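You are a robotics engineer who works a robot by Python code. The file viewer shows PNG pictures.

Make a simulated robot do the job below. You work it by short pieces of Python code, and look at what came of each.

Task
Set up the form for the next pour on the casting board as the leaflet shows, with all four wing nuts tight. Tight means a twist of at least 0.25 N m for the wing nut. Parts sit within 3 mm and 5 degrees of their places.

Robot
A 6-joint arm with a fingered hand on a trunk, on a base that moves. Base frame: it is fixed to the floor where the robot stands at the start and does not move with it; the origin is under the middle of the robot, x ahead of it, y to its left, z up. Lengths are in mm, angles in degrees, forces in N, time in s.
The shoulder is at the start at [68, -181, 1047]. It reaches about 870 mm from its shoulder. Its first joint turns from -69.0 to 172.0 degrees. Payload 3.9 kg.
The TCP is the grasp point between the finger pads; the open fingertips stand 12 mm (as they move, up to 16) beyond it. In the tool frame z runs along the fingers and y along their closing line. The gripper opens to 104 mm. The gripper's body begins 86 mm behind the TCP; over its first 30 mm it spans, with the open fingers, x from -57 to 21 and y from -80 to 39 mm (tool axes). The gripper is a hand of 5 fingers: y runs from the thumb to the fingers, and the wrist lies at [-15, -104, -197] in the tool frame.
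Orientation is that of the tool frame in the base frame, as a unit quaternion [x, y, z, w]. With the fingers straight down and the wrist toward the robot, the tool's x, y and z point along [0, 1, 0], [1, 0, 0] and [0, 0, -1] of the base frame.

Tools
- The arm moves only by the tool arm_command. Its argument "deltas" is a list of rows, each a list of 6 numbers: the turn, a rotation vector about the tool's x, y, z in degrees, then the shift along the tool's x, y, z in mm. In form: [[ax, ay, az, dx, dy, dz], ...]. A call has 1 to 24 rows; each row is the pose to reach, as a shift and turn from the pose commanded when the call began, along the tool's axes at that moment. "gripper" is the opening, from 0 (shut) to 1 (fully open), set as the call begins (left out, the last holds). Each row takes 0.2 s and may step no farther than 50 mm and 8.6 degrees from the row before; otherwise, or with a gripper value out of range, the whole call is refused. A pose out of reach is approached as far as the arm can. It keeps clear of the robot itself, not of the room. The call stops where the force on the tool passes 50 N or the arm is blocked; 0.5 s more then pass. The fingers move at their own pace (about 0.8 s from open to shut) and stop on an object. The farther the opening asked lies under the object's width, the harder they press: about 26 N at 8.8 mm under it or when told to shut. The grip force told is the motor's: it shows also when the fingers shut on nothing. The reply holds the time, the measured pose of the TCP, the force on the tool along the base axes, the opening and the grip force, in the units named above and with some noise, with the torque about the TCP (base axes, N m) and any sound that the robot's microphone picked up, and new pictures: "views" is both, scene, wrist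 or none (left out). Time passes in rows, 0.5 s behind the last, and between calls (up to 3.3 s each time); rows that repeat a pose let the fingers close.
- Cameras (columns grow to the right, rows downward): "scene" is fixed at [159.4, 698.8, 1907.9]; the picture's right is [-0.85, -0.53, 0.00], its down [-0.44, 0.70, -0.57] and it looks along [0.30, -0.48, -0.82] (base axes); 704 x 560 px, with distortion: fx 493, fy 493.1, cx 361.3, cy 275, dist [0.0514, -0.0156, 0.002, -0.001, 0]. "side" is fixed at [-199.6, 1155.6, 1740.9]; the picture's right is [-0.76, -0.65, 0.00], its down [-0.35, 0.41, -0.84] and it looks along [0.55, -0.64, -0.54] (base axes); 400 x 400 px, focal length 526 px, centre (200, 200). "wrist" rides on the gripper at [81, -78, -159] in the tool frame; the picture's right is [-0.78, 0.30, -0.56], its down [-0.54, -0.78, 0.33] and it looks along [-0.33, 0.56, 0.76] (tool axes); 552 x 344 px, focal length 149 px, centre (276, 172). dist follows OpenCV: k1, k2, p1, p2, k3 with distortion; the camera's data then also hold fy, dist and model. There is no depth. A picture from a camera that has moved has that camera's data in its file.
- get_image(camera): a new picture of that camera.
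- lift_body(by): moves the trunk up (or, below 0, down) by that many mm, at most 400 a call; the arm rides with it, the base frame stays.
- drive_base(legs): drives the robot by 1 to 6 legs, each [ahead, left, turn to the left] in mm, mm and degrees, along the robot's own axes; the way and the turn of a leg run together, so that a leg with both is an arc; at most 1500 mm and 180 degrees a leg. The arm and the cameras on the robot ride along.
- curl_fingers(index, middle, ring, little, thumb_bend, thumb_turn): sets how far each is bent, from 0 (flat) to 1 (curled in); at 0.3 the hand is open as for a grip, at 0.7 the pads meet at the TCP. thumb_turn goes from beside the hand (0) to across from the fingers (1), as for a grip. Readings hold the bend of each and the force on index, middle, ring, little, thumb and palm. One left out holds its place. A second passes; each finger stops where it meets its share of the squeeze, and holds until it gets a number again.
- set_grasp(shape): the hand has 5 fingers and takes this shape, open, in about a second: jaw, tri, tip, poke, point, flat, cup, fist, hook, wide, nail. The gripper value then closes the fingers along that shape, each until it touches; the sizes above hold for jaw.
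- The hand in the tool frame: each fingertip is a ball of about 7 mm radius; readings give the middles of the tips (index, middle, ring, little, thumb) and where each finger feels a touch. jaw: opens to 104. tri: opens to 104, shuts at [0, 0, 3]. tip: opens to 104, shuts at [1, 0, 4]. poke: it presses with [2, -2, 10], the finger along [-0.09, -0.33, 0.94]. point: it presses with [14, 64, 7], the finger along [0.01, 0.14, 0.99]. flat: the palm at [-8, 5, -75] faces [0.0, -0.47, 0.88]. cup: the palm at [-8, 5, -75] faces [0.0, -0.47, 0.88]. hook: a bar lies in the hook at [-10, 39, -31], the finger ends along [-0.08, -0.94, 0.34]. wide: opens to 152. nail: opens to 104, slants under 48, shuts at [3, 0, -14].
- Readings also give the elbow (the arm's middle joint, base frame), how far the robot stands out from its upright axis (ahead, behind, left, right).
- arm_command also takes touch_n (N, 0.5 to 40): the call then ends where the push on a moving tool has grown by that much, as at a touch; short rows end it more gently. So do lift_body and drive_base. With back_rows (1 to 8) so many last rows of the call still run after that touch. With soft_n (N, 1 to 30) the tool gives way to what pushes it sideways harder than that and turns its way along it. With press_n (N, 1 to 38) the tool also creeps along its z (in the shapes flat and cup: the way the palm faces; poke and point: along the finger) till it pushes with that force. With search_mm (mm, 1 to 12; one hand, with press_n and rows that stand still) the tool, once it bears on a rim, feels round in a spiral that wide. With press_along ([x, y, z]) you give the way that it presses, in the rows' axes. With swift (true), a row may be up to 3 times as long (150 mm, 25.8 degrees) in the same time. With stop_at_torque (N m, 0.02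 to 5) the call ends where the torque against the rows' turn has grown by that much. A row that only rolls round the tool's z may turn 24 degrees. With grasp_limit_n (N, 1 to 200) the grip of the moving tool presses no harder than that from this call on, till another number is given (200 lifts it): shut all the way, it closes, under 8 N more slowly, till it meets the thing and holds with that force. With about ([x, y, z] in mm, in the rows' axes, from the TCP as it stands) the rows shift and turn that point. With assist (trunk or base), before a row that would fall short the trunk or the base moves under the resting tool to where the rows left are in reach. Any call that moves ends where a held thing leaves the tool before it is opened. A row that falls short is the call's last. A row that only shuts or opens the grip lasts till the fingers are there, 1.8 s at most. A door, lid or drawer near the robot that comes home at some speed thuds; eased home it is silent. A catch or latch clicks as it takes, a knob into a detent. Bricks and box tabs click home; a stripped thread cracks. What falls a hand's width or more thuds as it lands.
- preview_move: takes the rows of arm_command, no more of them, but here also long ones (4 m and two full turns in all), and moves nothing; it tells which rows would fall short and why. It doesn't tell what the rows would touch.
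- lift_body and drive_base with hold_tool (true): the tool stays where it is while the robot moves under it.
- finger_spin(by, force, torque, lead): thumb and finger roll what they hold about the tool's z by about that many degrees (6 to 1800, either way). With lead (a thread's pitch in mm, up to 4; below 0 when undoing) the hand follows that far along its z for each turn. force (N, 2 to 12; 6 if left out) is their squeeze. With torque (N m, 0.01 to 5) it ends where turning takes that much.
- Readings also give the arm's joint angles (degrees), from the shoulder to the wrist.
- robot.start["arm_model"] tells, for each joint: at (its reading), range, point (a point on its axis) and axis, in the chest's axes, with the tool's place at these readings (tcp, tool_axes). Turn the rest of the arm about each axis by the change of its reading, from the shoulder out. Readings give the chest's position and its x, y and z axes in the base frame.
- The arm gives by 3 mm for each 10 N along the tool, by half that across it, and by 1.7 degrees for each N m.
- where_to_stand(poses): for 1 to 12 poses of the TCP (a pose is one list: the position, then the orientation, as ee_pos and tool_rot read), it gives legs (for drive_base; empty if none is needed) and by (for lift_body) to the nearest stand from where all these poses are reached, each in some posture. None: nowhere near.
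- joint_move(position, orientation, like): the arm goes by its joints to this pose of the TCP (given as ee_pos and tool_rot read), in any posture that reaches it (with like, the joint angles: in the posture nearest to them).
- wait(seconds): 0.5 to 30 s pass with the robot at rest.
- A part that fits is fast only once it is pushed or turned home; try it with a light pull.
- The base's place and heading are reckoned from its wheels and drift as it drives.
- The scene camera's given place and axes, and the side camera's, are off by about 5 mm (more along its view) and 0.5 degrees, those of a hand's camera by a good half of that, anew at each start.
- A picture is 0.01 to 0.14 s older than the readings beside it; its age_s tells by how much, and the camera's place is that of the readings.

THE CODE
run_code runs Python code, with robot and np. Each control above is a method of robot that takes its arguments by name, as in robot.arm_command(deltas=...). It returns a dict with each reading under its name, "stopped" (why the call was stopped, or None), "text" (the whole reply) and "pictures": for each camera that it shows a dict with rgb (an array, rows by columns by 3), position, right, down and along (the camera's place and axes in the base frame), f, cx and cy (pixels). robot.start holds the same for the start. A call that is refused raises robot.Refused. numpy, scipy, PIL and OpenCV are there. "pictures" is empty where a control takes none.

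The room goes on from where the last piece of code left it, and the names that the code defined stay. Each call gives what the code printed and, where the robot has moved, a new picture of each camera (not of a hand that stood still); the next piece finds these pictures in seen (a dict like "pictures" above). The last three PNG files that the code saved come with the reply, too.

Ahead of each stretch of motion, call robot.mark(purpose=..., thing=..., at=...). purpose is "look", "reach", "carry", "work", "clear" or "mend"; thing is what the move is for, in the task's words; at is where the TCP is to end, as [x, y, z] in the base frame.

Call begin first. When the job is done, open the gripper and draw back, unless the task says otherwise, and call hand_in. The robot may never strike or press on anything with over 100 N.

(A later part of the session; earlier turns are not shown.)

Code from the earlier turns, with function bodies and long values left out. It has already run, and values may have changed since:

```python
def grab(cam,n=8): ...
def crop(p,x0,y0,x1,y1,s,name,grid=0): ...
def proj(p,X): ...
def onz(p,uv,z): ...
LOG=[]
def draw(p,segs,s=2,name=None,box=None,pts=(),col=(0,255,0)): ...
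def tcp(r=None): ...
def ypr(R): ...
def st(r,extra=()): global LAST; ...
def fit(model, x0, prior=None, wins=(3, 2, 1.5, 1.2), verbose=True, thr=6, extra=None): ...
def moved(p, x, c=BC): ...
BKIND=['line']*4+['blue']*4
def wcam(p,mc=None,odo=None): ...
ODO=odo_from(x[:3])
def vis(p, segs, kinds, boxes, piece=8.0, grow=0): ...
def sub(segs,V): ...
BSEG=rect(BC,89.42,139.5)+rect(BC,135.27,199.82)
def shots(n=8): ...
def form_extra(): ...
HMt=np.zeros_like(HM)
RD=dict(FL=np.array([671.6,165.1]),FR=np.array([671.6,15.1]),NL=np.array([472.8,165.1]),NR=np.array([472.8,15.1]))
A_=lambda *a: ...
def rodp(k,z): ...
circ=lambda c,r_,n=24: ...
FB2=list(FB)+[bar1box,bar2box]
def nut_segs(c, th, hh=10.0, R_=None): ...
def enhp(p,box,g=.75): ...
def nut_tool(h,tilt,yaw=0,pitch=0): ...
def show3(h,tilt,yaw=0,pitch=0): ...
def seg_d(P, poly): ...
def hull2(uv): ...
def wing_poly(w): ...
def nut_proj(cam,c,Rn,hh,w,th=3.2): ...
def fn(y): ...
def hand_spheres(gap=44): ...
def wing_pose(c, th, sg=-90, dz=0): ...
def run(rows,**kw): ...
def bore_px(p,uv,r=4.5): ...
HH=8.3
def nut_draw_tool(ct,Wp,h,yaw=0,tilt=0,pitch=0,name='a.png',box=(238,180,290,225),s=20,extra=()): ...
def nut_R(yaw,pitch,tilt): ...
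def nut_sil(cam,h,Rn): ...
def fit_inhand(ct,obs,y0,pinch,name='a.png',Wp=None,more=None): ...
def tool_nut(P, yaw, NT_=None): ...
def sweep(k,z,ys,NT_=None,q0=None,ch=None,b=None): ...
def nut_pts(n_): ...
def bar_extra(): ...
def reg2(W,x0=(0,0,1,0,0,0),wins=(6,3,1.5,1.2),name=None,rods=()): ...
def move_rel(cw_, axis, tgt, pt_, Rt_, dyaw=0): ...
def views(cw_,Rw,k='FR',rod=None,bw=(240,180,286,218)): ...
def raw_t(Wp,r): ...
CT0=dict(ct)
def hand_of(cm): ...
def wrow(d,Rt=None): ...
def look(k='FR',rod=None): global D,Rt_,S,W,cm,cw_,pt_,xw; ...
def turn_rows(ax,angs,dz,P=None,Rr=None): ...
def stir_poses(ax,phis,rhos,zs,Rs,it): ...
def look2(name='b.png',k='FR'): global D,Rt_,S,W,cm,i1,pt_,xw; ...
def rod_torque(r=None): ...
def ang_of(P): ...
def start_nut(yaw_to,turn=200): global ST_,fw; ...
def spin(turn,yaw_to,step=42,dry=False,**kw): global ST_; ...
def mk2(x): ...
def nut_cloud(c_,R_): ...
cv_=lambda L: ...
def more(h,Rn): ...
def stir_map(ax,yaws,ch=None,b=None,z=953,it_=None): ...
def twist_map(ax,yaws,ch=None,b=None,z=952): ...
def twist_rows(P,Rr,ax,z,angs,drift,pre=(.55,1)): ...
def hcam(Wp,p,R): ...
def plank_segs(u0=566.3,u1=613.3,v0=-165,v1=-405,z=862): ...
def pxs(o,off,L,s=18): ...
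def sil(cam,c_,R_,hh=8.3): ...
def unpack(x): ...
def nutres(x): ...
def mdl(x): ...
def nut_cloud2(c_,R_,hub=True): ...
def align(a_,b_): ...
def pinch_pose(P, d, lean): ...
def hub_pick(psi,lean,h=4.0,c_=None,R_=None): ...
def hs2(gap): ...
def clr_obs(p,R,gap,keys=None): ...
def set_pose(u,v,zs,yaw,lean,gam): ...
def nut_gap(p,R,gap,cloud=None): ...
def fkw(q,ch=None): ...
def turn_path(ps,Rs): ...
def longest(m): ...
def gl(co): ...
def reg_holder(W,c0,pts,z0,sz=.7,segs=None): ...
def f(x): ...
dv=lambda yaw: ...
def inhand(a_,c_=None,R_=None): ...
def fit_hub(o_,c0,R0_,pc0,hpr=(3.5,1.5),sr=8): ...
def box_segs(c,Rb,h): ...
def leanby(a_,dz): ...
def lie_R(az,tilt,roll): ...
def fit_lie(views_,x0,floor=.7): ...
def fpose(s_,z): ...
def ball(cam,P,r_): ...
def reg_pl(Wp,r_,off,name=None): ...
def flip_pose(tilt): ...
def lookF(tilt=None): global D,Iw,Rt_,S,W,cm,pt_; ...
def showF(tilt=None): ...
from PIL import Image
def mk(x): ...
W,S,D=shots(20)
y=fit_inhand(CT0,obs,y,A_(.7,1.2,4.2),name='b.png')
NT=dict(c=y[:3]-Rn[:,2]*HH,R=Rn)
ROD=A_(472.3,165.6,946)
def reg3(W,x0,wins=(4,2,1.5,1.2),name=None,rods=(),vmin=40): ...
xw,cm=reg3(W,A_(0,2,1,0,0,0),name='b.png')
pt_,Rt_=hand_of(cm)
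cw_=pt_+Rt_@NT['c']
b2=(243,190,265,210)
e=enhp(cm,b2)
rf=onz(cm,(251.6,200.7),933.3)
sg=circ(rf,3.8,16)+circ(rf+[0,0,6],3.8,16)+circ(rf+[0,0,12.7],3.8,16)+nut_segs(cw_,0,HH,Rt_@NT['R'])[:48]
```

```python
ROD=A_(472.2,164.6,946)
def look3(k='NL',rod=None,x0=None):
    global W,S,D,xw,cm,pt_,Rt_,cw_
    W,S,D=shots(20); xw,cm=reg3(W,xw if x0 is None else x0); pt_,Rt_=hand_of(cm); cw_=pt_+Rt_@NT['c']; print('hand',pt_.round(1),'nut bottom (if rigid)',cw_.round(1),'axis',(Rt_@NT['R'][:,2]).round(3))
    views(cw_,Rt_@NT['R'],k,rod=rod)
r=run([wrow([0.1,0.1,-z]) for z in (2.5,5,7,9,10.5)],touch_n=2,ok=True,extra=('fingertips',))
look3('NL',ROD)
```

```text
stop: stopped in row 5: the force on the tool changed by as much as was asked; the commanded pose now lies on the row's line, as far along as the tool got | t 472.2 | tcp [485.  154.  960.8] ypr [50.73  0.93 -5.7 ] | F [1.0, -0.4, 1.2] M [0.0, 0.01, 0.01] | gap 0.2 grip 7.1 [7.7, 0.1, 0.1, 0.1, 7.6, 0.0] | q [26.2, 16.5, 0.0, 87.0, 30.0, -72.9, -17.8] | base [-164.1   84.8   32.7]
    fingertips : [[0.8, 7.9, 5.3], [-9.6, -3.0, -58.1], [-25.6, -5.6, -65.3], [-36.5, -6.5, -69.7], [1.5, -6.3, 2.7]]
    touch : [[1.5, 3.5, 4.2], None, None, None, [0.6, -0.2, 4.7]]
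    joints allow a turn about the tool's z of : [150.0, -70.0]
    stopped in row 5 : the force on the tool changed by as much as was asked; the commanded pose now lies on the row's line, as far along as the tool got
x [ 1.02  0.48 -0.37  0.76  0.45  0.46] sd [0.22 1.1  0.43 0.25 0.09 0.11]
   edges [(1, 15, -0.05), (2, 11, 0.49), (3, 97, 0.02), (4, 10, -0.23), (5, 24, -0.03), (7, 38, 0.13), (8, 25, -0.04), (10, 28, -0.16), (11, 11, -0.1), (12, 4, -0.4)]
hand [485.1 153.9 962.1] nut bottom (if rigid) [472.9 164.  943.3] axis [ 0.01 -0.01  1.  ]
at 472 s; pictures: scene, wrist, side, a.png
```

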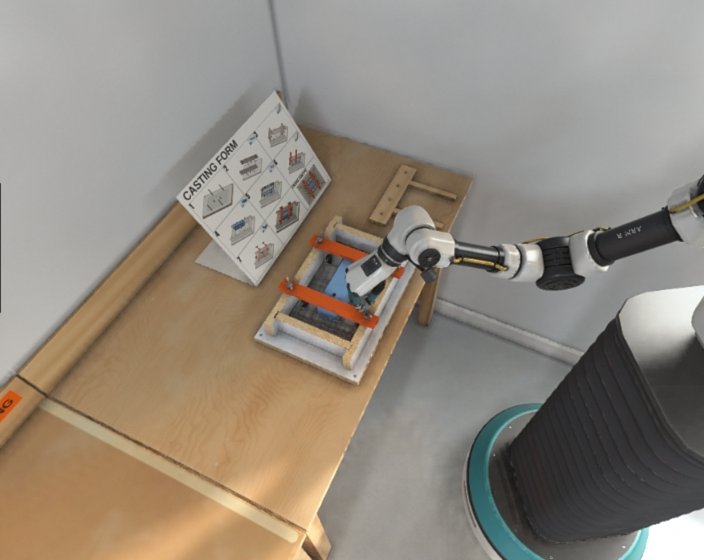

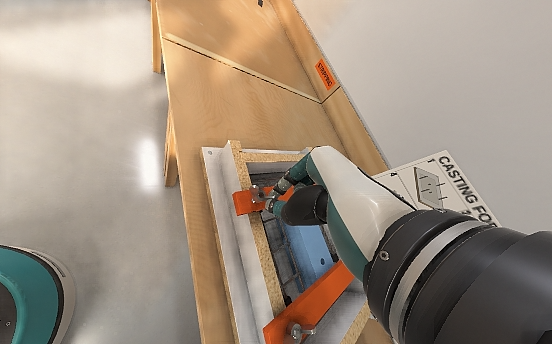

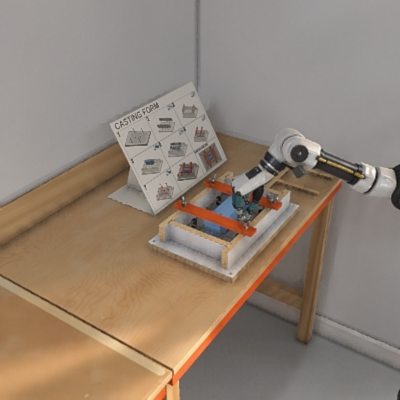

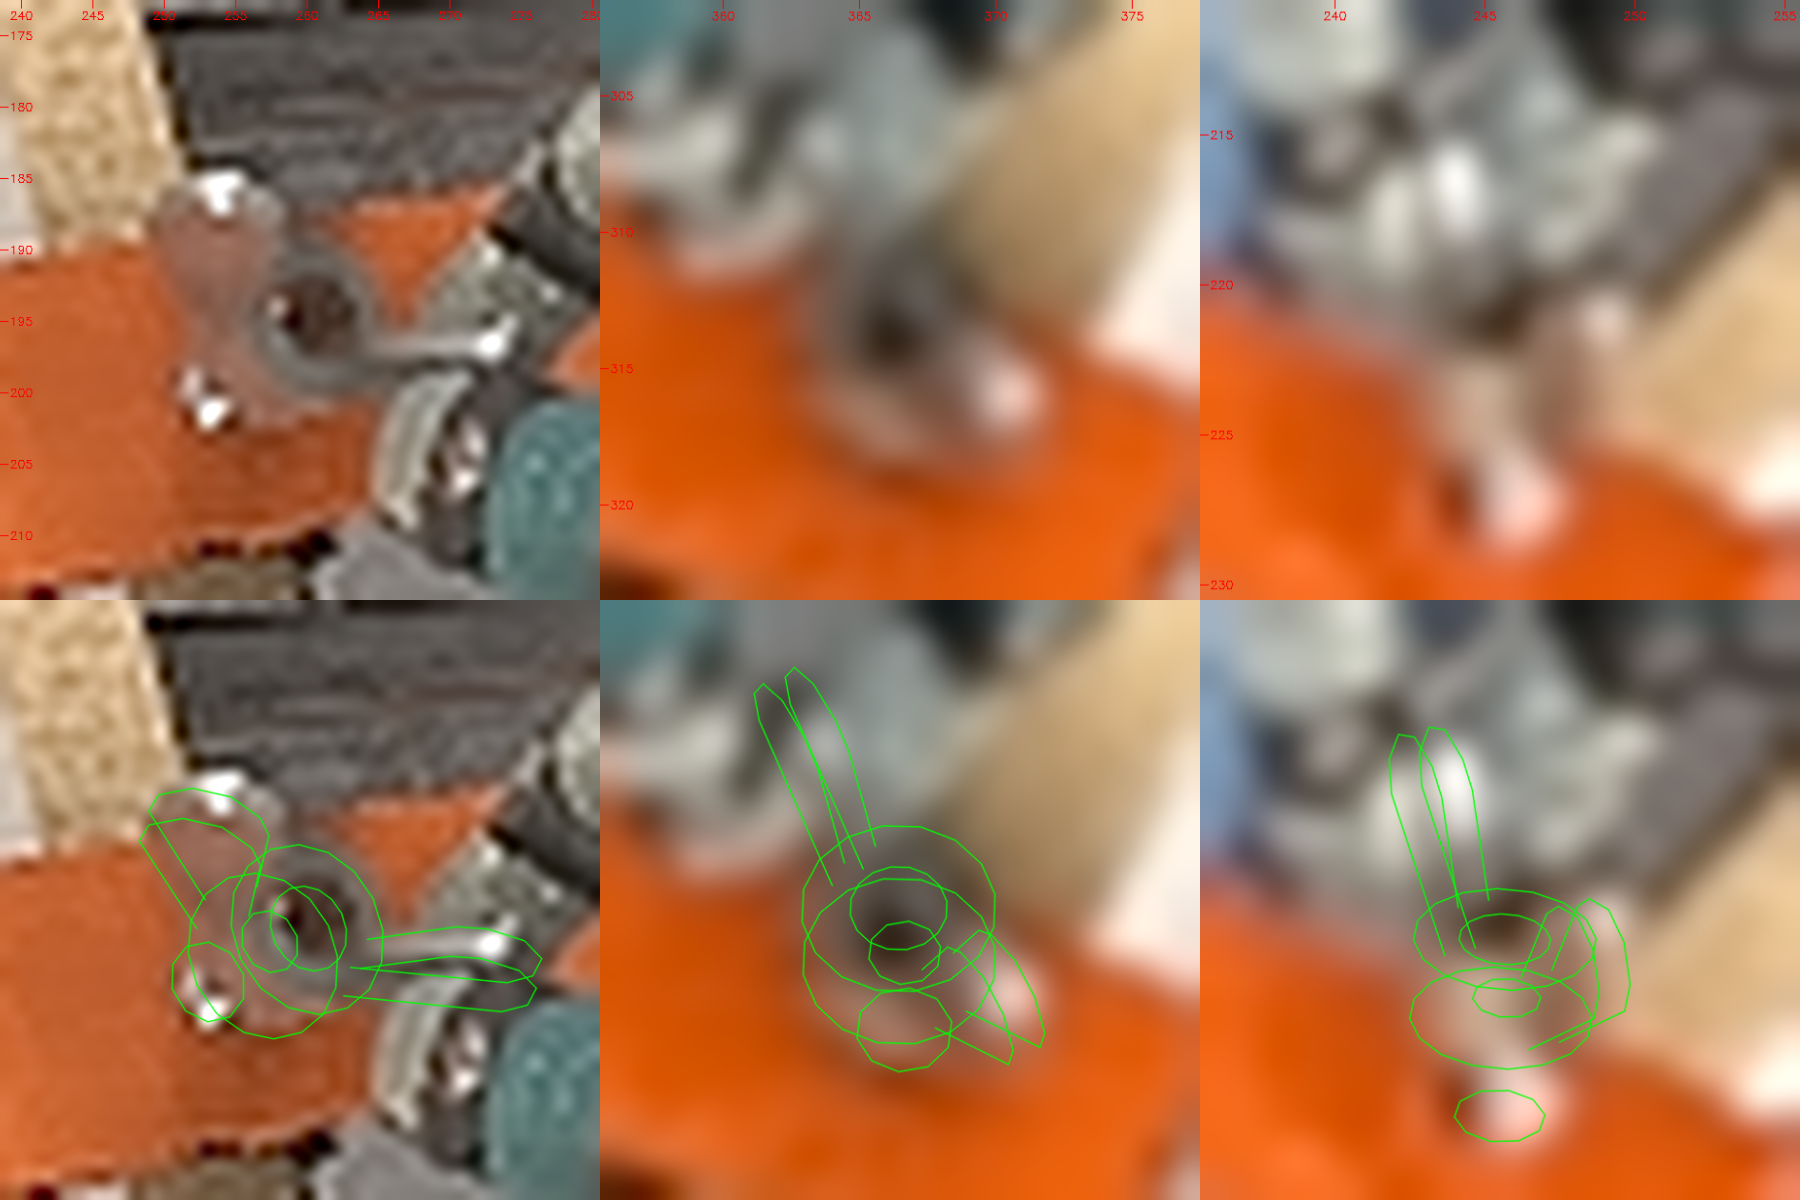

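```python
r=st(robot.wait(seconds=0.8)); print(r['text'][:600])
F=ODO['R']@np.array(r.get('mean force',r['wrist_force'])); print('F bench',F.round(2),'tool',(Rt_.T@F).round(2))
W=grab('wrist',24)
b=(243,182,287,217)
crop(enhp(W,b),*b,20,'b.png',5)
```

```text
stop: None | t 473.0 | tcp [485.  154.  960.9] ypr [50.73  0.93 -5.7 ] | F [0.5, 0.4, 1.2] M [0.01, 0.04, -0.03] | gap 0.2 grip 7.0 [7.6, 0.1, 0.0, 0.1, 7.6, 0.1] | q [26.2, 16.5, 0.0, 87.1, 30.0, -72.8, -17.8] | base [-164.1   84.8   32.7]
    mean force : [0.16, -0.32, 0.68]
    touch : [[0.8, 3.6, 4.1], None, None, None, [0.9, 0.5, 4.2]]
t: 473.0
ee_pos: [462.1, 209.6, 960.9]
tool_rot: [0.278, 0.959, 0.05, 0.006]
wrist_force: [0.5, 0.4, 1.2]
mean force: [0.16, -0.32, 0.68]
moment: [0.01, 0.04, -0.03]
finger_gap: 0.2
grasp_force: 7.0
shape: tip
bend: [0.67, 1.0, 1.0, 1.0, 0.7, 1.0]
finger forces: [7.6, 0.1, 0.0, 0.1, 7.6, 0.1]
fingertips: [[0.8, 7.9, 5.3], [-9.6, -3.0, -58.1], [-25.6, -5.6, -65.3], [-36.5, -6.5, -69.7], [1.5, -6.3, 2.7]]
touch: [[0.8, 3.6, 4.1], -, -, -, [0.9, 0.5, 4.2]]
joint angles: [26.2, 16.5, 0.0, 87.1, 30.0, -72.8, -17.8]
elbow: [135.6, -36.1, 1066.8]
trunk travel left (down, up): [-443.0, 15.0]
robot x, 
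F bench [ 0.12 -0.34  0.68] tool [-0.28 -0.11 -0.71]
at 473 s; pictures: scene, wrist, side, b.png
```

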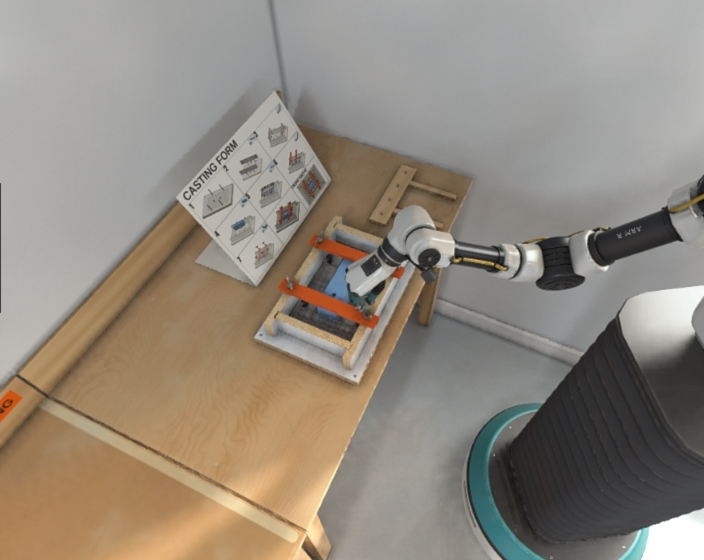

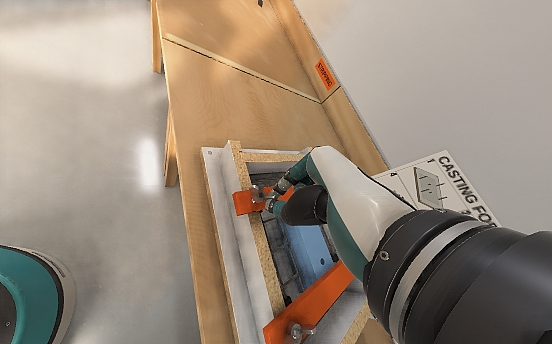

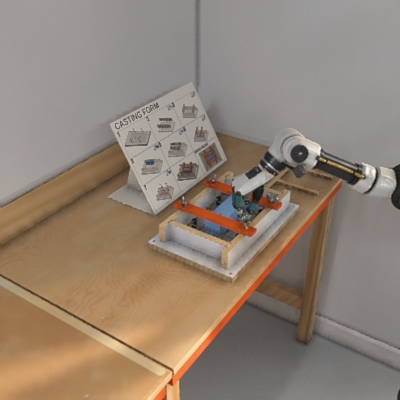

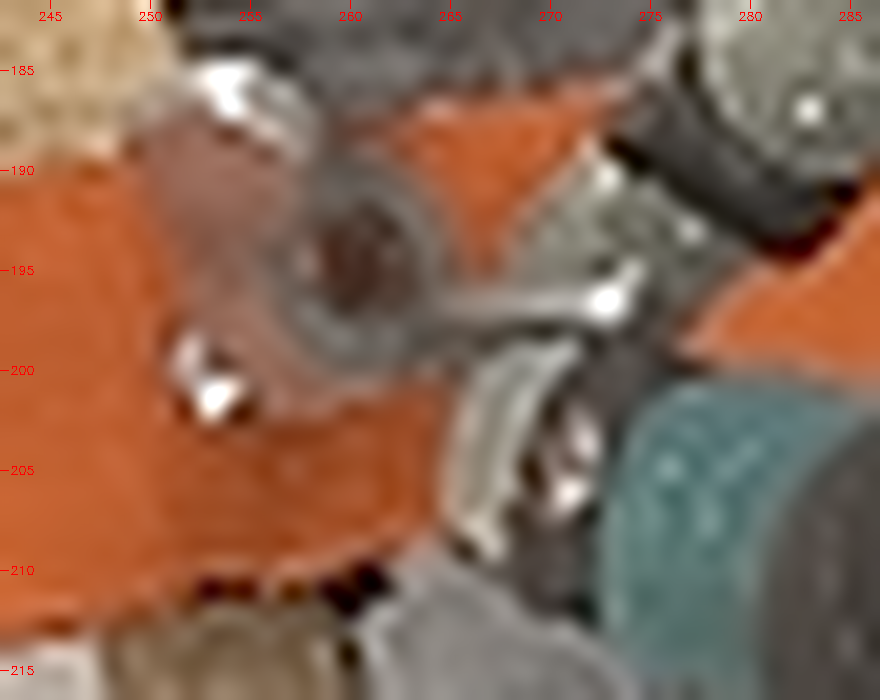

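```python
obs=dict(top=cv_([(262,270),(278,325),(315,362),(360,378),(405,368),(455,260),(442,205),(404,163),(355,148)]),
 bore=cv_([(303,262),(315,218),(355,198),(395,220),(415,268),(398,305),(360,317),(320,298)]),
 A=cv_([(130,118),(165,82),(225,56),(280,80),(322,122),(140,180),(165,245),(185,290)]),
 hub=cv_([(205,335),(235,385),(280,416),(335,413)]),
 B=cv_([(480,281),(545,278),(610,273)]))
y_pre=y.copy()
y2=fit_inhand(CT0,obs,y,A_(.9,1.6,4.2),name='b.png')
rf=onz(cm,(253.45,200.1),933.3); print('rod foot',rf)
Rn=nut_R(*y2[3:]); NT2=dict(c=y2[:3]-Rn[:,2]*HH,R=Rn); cw2=pt_+Rt_@NT2['c']; print('bottom',cw2,'axis',Rt_@Rn[:,2],'tool x,y',Rt_[:,0],Rt_[:,1])
b2=(245,186,269,208); cm['f32']=W['f32']; e=enhp(cm,b2)
sg=circ(rf,3.8,16)+circ(rf+[0,0,12.7],3.8,16)+nut_segs(cw2,0,HH,Rt_@Rn)[:48]
Image.fromarray(np.hstack([crop(e,*b2,34,None,2),draw(e,sg,34,None,box=b2)])).save('a.png')
```

```text
hub top [16.2 -0.8  8.8] yaw,pitch,tilt [-5.9  3.7  7.4] sd [0.5 0.6 1.3 1.3 1.6 1.3] res [ 0.8  0.   0.2  0.7  1.4  0.2  0.9  0.8  0.   0.5  0.4  0.9  0.9  0.7  0.4  0.8  0.2  1.   1.1  1.   0.4  1.   1.5  2.5  3.5  1.2  0.8  0.2  0.1  0.9  1.6
  1.  -0.1 -1.3 -0.   0.2] pinch [-15.1  -0.1  13.9]
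rod foot [472.38 163.28 933.3 ]
bottom [471.74 164.59 945.51] axis [ 0.08 -0.03  1.  ] tool x,y [-0.78  0.63  0.03] [0.63 0.77 0.11]
at 473 s; pictures: b.png, a.png
```

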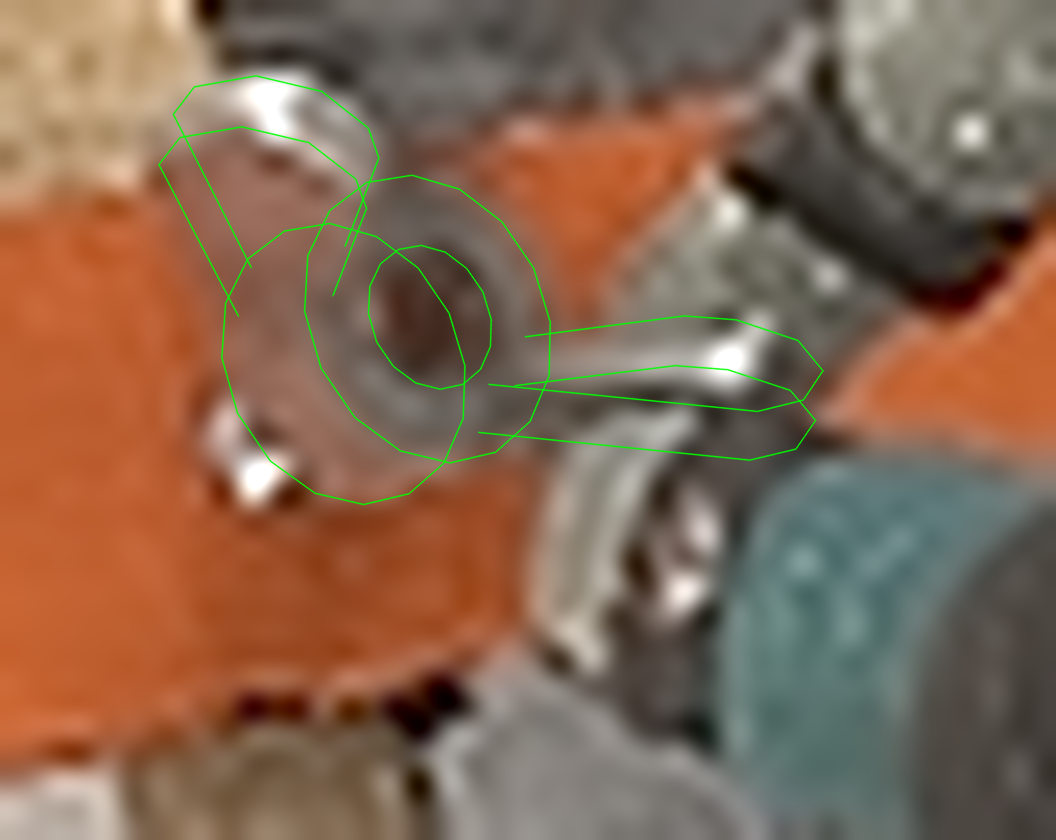

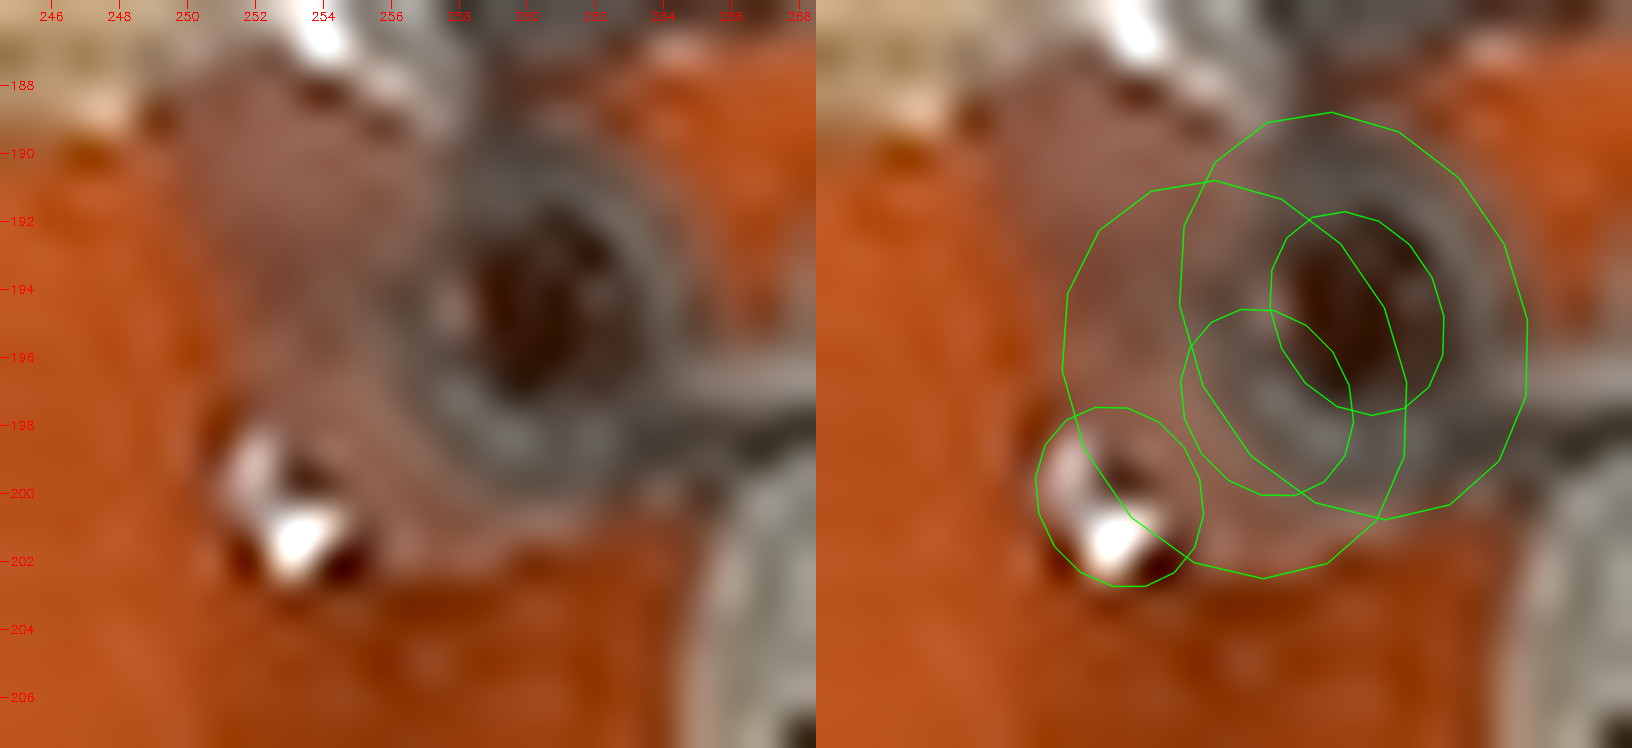

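```python
NT=NT2; y=y2.copy(); cw_=cw2
row=move_rel(cw_,Rt_@NT['R'][:,2],A_(472.4,163.35,945.3),pt_,Rt_); print(row.round(2))
rows=[(row*u).round(3).tolist() for u in (.5,1,1,1)]
r=run(rows,extra=('fingertips',))
F=ODO['R']@np.array(r['mean force']); print('F bench',F.round(2))
look3('NL',ROD)
b=(243,182,287,217); crop(enhp(W,b),*b,20,'b.png',5);
```

```text
[-1.65 -4.67 -0.55  0.16 -0.93 -1.23]
stop: None | t 474.5 | tcp [484.2 154.  961.2] ypr [50.72 -3.87 -7.69] | F [0.4, -0.3, 1.5] M [0.05, 0.06, 0.02] | gap 0.2 grip 7.5 [7.4, 0.1, 0.0, 0.1, 7.1, 0.0] | q [23.8, 15.1, 0.0, 90.2, 25.4, -70.3, -19.1] | base [-164.1   84.8   32.7]
    mean force : [0.25, 0.39, 0.74]
    fingertips : [[1.3, 6.8, 4.8], [-9.6, -3.0, -58.1], [-25.6, -5.6, -65.3], [-36.5, -6.5, -69.7], [0.0, -6.2, 3.5]]
    touch : [[1.6, 3.4, 4.4], None, None, None, [0.5, -0.5, 4.0]]
    joints allow a turn about the tool's z of : [150.0, -80.0]
F bench [0.3  0.36 0.74]
x [-1.02 -0.06  1.24  0.2  -0.02  0.16] sd [0.28 0.92 0.43 0.19 0.1  0.1 ]
   edges [(1, 12, 0.48), (2, 99, 0.01), (3, 11, -0.11), (4, 24, -0.1), (6, 37, 0.1), (7, 25, -0.17), (9, 31, 0.02), (10, 13, -0.1), (11, 2, -0.69), (18, 7, 0.11)]
hand [482.2 154.  964.2] nut bottom (if rigid) [470.5 164.1 946. ] axis [-0.01  0.01  1.  ]
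at 475 s; pictures: scene, wrist, side, a.png, b.png
```

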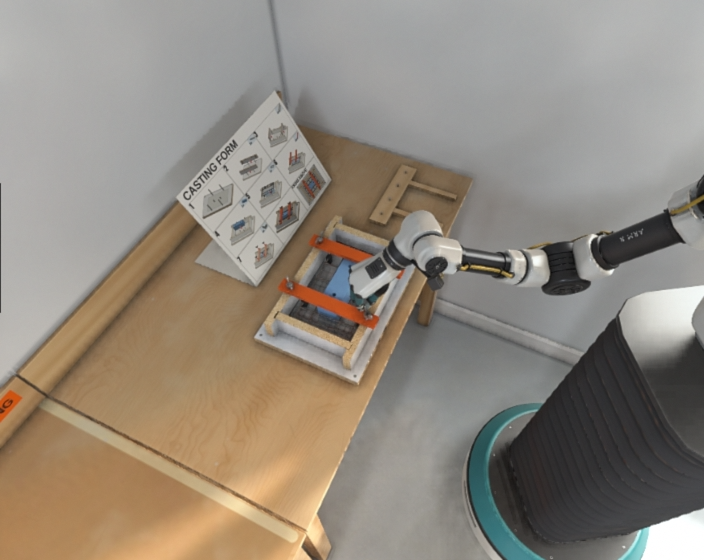

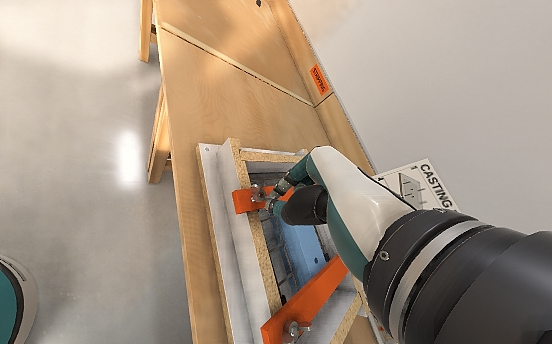

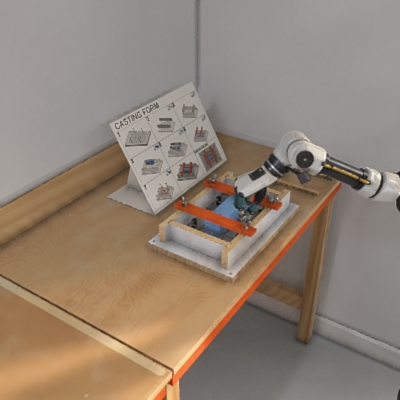

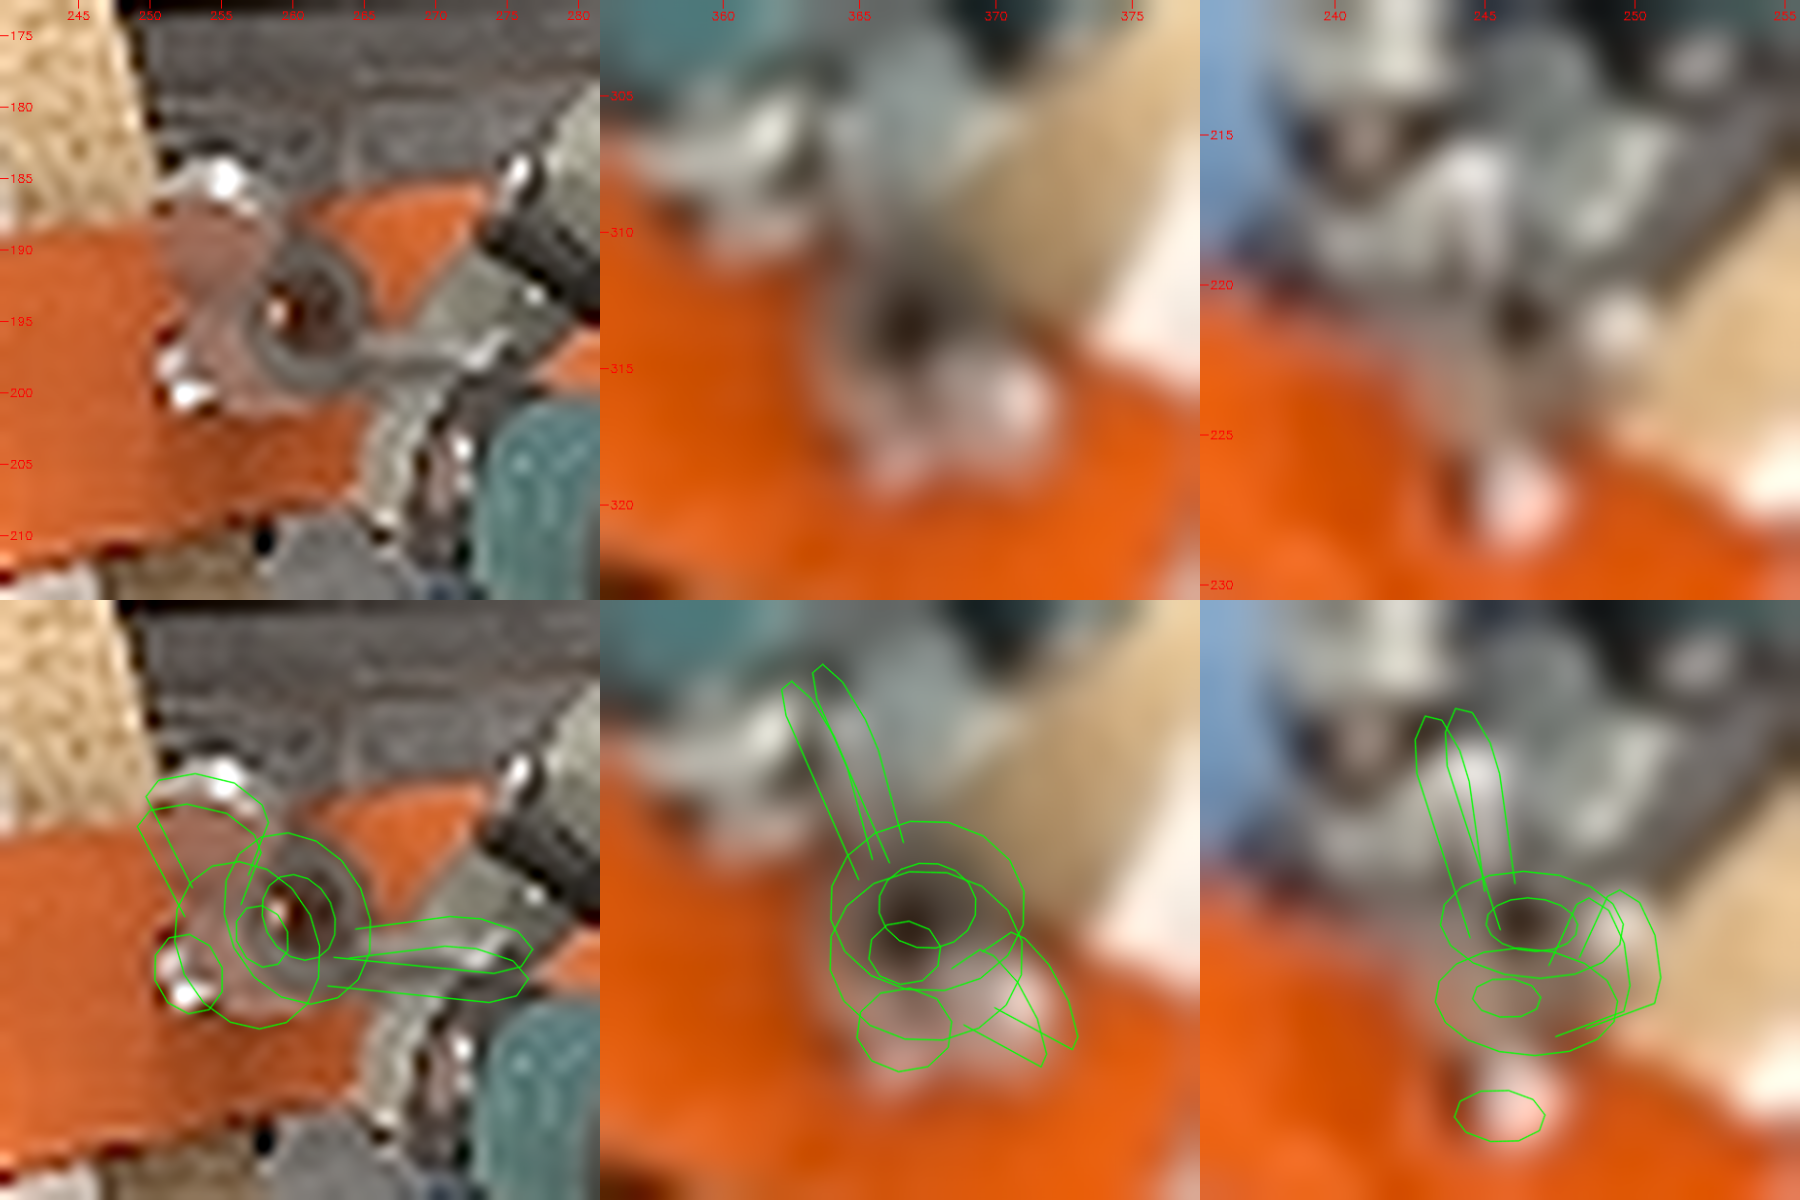

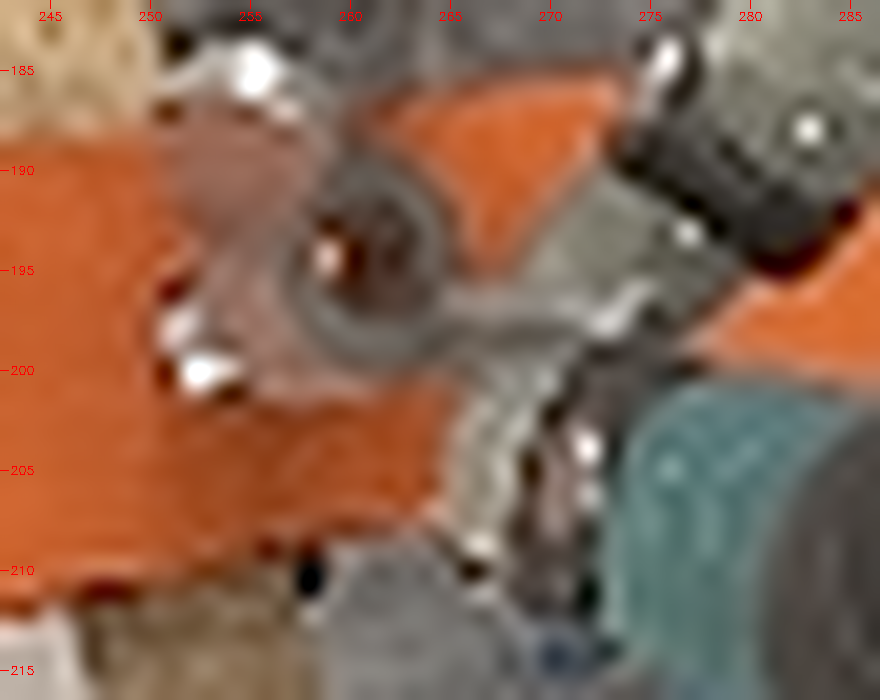

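```python
obs=dict(top=cv_([(278,268),(292,320),(328,357),(372,373),(415,364),(464,258),(450,203),(414,162),(368,143)]),
 bore=cv_([(312,258),(328,212),(368,195),(405,216),(424,262),(410,302),(372,314),(332,296)]),
 A=cv_([(155,100),(190,62),(245,40),(298,62),(340,110),(160,160),(178,215),(198,262)]),
 hub=cv_([(208,320),(238,368),(285,402),(340,402)]),
 B=cv_([(490,287),(550,286),(610,285)]))
y3=fit_inhand(CT0,obs,y,A_(.9,1.2,4.2),name='b.png')
rf=onz(cm,(252.7,198.75),933.3); print('rod foot',rf)
Rn=nut_R(*y3[3:]); NT3=dict(c=y3[:3]-Rn[:,2]*HH,R=Rn); cw3=pt_+Rt_@NT3['c']; print('bottom',cw3,'axis',Rt_@Rn[:,2],'tool x,y',Rt_[:,0],Rt_[:,1])
b2=(245,186,269,208); e=enhp(cm,b2)
sg=circ(rf,3.8,16)+circ(rf+[0,0,12.7],3.8,16)+nut_segs(cw3,0,HH,Rt_@Rn)[:48]
Image.fromarray(np.hstack([crop(e,*b2,34,None,2),draw(e,sg,34,None,box=b2)])).save('a.png')
for r_ in LOG[-140:]:
    if r_['finger_gap']<1.5 and r_['shape']=='tip': print(r_['t'],tcp(r_)[0].round(1),ypr(tcp(r_)[1]).round(1),r_.get('mean force'),r_['wrist_force'],r_['finger forces'][0],str(r_['stopped'])[:18])
```

```text
hub top [15.6  0.1  9.1] yaw,pitch,tilt [-1.9  5.4  5.7] sd [0.5 0.6 1.2 1.3 1.6 1.3] res [ 1.2  0.4  0.5  0.9  1.1  0.2  0.4  0.3  0.2  0.8  0.2  0.5  0.7  0.7  0.1  0.6  0.2  0.6  1.   0.7  0.3  0.7  1.6  2.2  2.5  0.8  0.9  0.5  0.1  1.1  1.4
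  0.8 -0.  -0.8  0.3  0.4] pinch [-14.2  -0.   14.6]
rod foot [472.11 164.49 933.3 ]
bottom [471.43 164.79 945.86] axis [-0.   -0.04  1.  ] tool x,y [-0.77  0.63 -0.07] [0.62 0.77 0.14]
259.1 [ 563.2 -184.5  902. ] [71.1 -0.1 -0.2] None [-0.4, -0.5, -1.2] 0.0 stopped in row 4: 
261.7 [ 563.2 -186.   887.6] [71.2 -0.1 -0.2] None [-0.3, 0.0, 0.3] 0.1 None
262.6 [ 563.  -194.2  927.4] [59.6  0.   0. ] None [0.3, 0.6, 0.2] 0.1 None
268.7 [ 575.6 -382.4  879.6] [-68.9   0.2  -0.3] [-0.1, -0.12, 0.14] [0.0, -0.1, 0.0] 1.4 None
269.7 [ 574.4 -382.9  879. ] [-69.    0.1  -0.3] [0.15, -1.06, 0.21] [-0.3, -1.4, 0.3] 11.1 None
271.1 [ 575.6 -381.6  893.6] [-68.9  -0.1  -0.2] None [0.9, 1.1, -0.1] 6.7 None
275.3 [687.7   6.3 970. ] [ 50.7   6.2 -11.1] None [0.0, 0.2, -1.0] 5.9 None
276.1 [681.1   7.1 966.9] [55.9  6.5 -7.5] None [-0.4, 0.2, -1.1] 6.6 None
278.0 [682.6   7.6 961.5] [55.8  6.6 -7.4] None [-0.3, -0.8, 0.4] 6.5 stopped in row 7: 
280.8 [667.3  -0.  959.8] [-11.9   5.8  -7.5] [0.12, -0.29, -0.08] [0.1, -0.2, -1.2] 6.5 None
283.2 [654.1   9.5 958.2] [-75.9   6.   -7.3] [0.26, -0.45, -0.28] [0.3, -0.1, 0.1] 6.1 None
284.1 [652.7  10.9 961.2] [-75.8   6.   -7.3] [0.07, 0.15, -0.58] [-0.2, -0.1, 0.2] 6.1 None
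285.4 [652.6   9.8 957.7] [-75.8   6.   -7.3] None [0.8, 1.0, -0.4] 6.6 stopped in row 4: 
326.3 [ 572.5 -317.4  880.7] [-80.2   0.3   0.2] [0.04, -0.44, -0.06] [1.7, -1.4, 0.5] 6.4 None
328.0 [ 574.3 -316.8  898.2] [-80.2   0.3   0.2] None [0.1, -0.1, 0.8] 6.1 None
332.0 [667.4 149.  972.4] [-22.8   2.3  -0.7] None [-0.3, -0.2, 0.4] 5.9 None
332.8 [663.4 147.8 966.5] [-22.8   2.3  -0.7] None [0.0, -0.4, -0.2] 6.0 None
334.8 [665.7 148.6 958.4] [-22.8   2.3  -0.7] None [0.7, 0.1, 1.1] 6.3 stopped in row 8: 
372.9 [ 574.1 -254.2  879. ] [-95.8   0.    0. ] [0.07, -0.02, 0.64] [0.3, -0.2, 0.8] 6.1 None
374.1 [ 572.4 -255.   898.9] [-95.8   0.    0. ] None [0.1, 0.4, -0.4] 5.7 None
464.2 [ 468.7 -307.5  866.8] [-73.3   0.1   0.6] [-0.01, -0.27, 0.18] [-0.3, 0.3, -0.6] 7.1 None
465.3 [ 468.4 -307.8  884.8] [-73.3   0.1   0.6] None [-0.8, -0.7, -0.1] 7.2 None
469.8 [485.1 155.8 974.5] [50.8 -1.6 -2.1] None [0.2, -0.1, -0.7] 7.2 None
470.7 [483.6 153.5 967.2] [50.7  0.9 -5.7] None [-0.6, -0.8, 0.6] 7.2 None
472.2 [485.  154.  960.8] [50.7  0.9 -5.7] None [1.0, -0.4, 1.2] 7.7 stopped in row 5: 
473.0 [485.  154.  960.9] [50.7  0.9 -5.7] [0.16, -0.32, 0.68] [0.5, 0.4, 1.2] 7.6 None
474.5 [484.2 154.  961.2] [50.7 -3.9 -7.7] [0.25, 0.39, 0.74] [0.4, -0.3, 1.5] 7.4 None
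at 475 s; pictures: b.png, a.png
```

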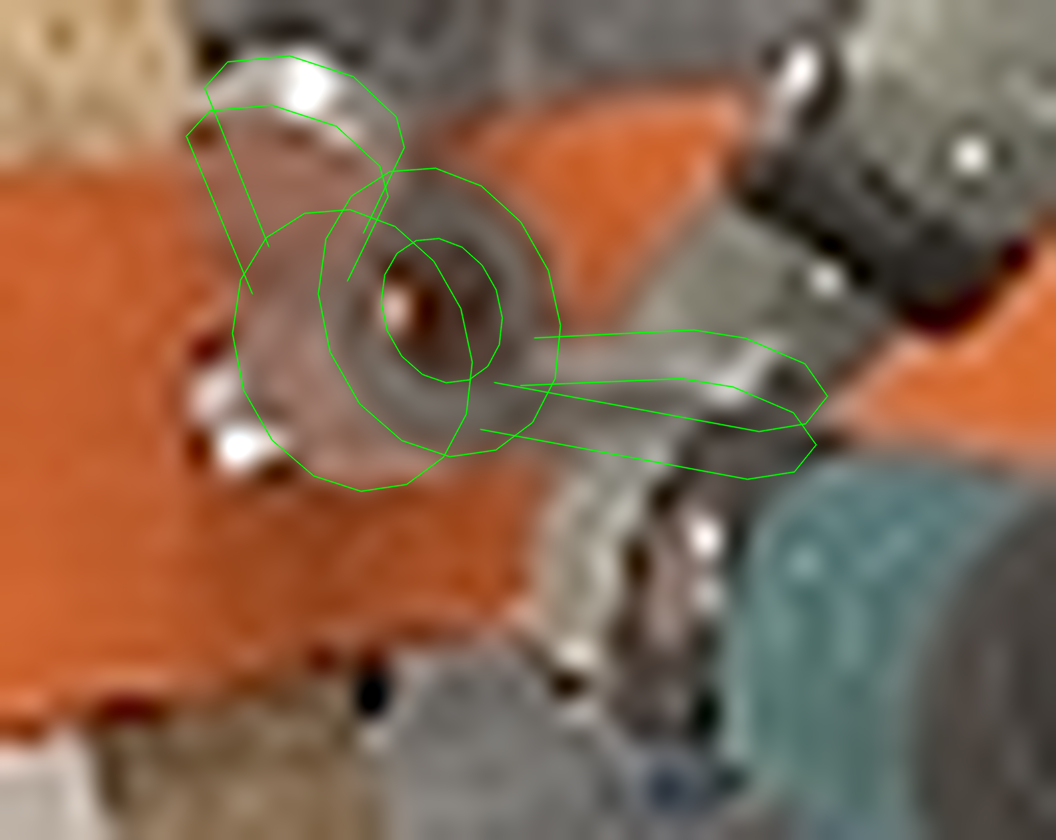

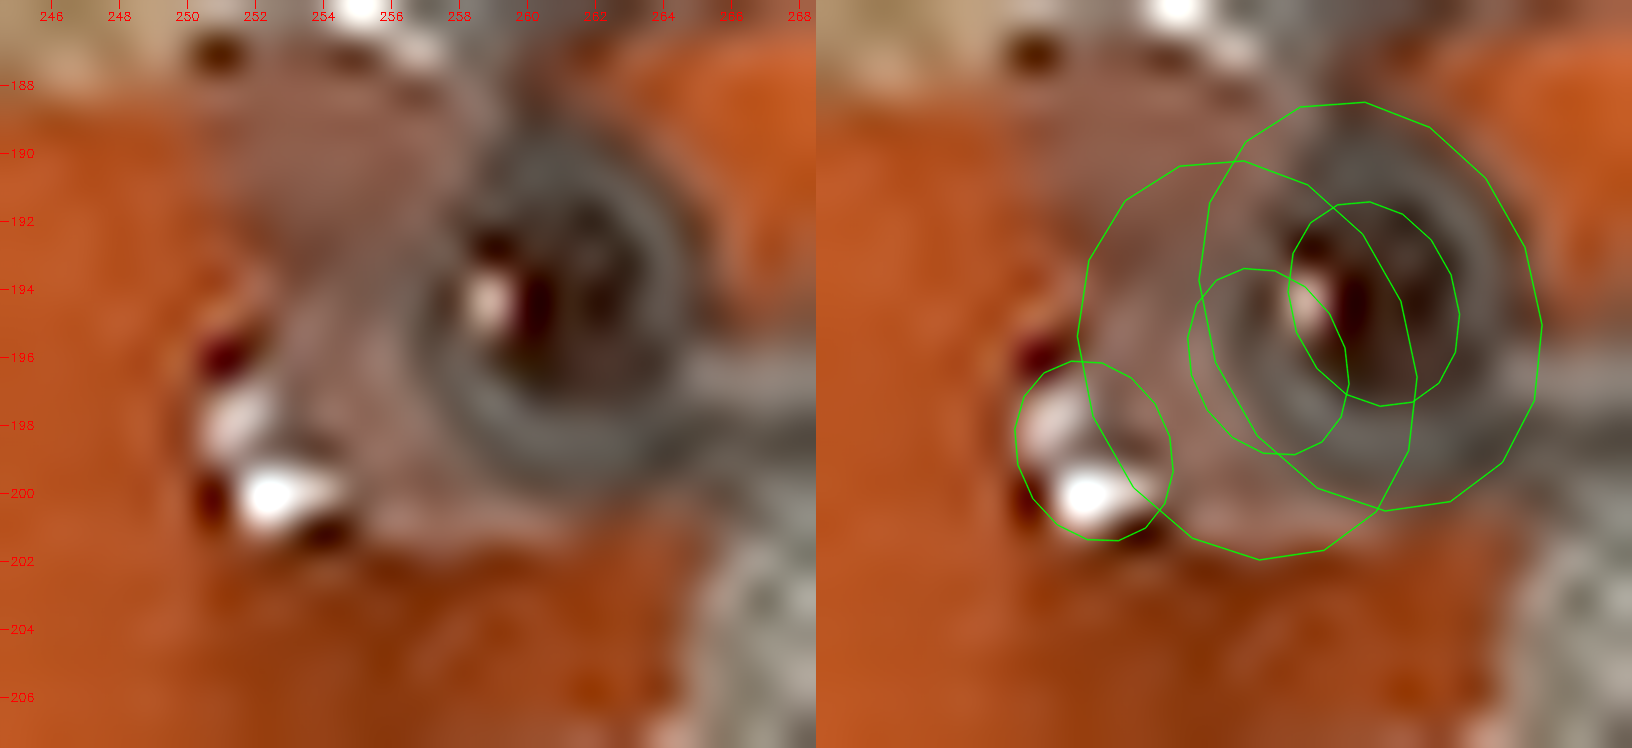

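```python
NT=NT3; y=y3.copy()
rows=[wrow(A_(1.2,-.2,-.2)*u) for u in (.5,1,1,1)]
r=run(rows,extra=('fingertips',))
F=ODO['R']@np.array(r['mean force']); print('F bench',F.round(2))
look3('NL',ROD)
b=(243,182,287,217); e=enhp(W,b); Image.fromarray(np.hstack([crop(e,*b,20,None,5),nut_draw_tool(CT0,W,y[:3],y[3],y[5],y[4],name=None,box=b,s=20)])).save('b.png')
```

```text
stop: None | t 475.4 | tcp [484.6 153.4 960.7] ypr [50.73 -3.76 -7.66] | F [-0.4, 0.3, 1.2] M [0.03, -0.03, 0.0] | gap 0.2 grip 7.1 [7.4, 0.0, 0.0, 0.0, 7.0, 0.0] | q [23.8, 15.2, 0.0, 90.1, 25.6, -70.2, -19.2] | base [-164.1   84.8   32.7]
    mean force : [-0.33, 0.1, 1.12]
    fingertips : [[1.3, 6.8, 4.8], [-9.6, -3.0, -58.1], [-25.6, -5.6, -65.3], [-36.5, -6.5, -69.7], [0.0, -6.2, 3.5]]
    touch : [[1.2, 3.4, 4.2], None, None, None, [0.3, -0.7, 4.2]]
    joints allow a turn about the tool's z of : [150.0, -80.0]
F bench [-0.32  0.14  1.12]
x [-0.6  -0.03  1.88  0.23 -0.07  0.19] sd [0.28 0.91 0.43 0.19 0.11 0.1 ]
   edges [(1, 12, 0.29), (2, 99, 0.02), (3, 11, -0.01), (4, 24, -0.15), (6, 38, 0.12), (7, 26, -0.17), (9, 31, 0.01), (10, 13, -0.12), (11, 2, -0.5), (18, 7, 0.07)]
hand [482.6 153.5 963.6] nut bottom (if rigid) [471.9 164.3 945.3] axis [-0.   -0.04  1.  ]
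at 475 s; pictures: scene, wrist, side, a.png, b.png
```

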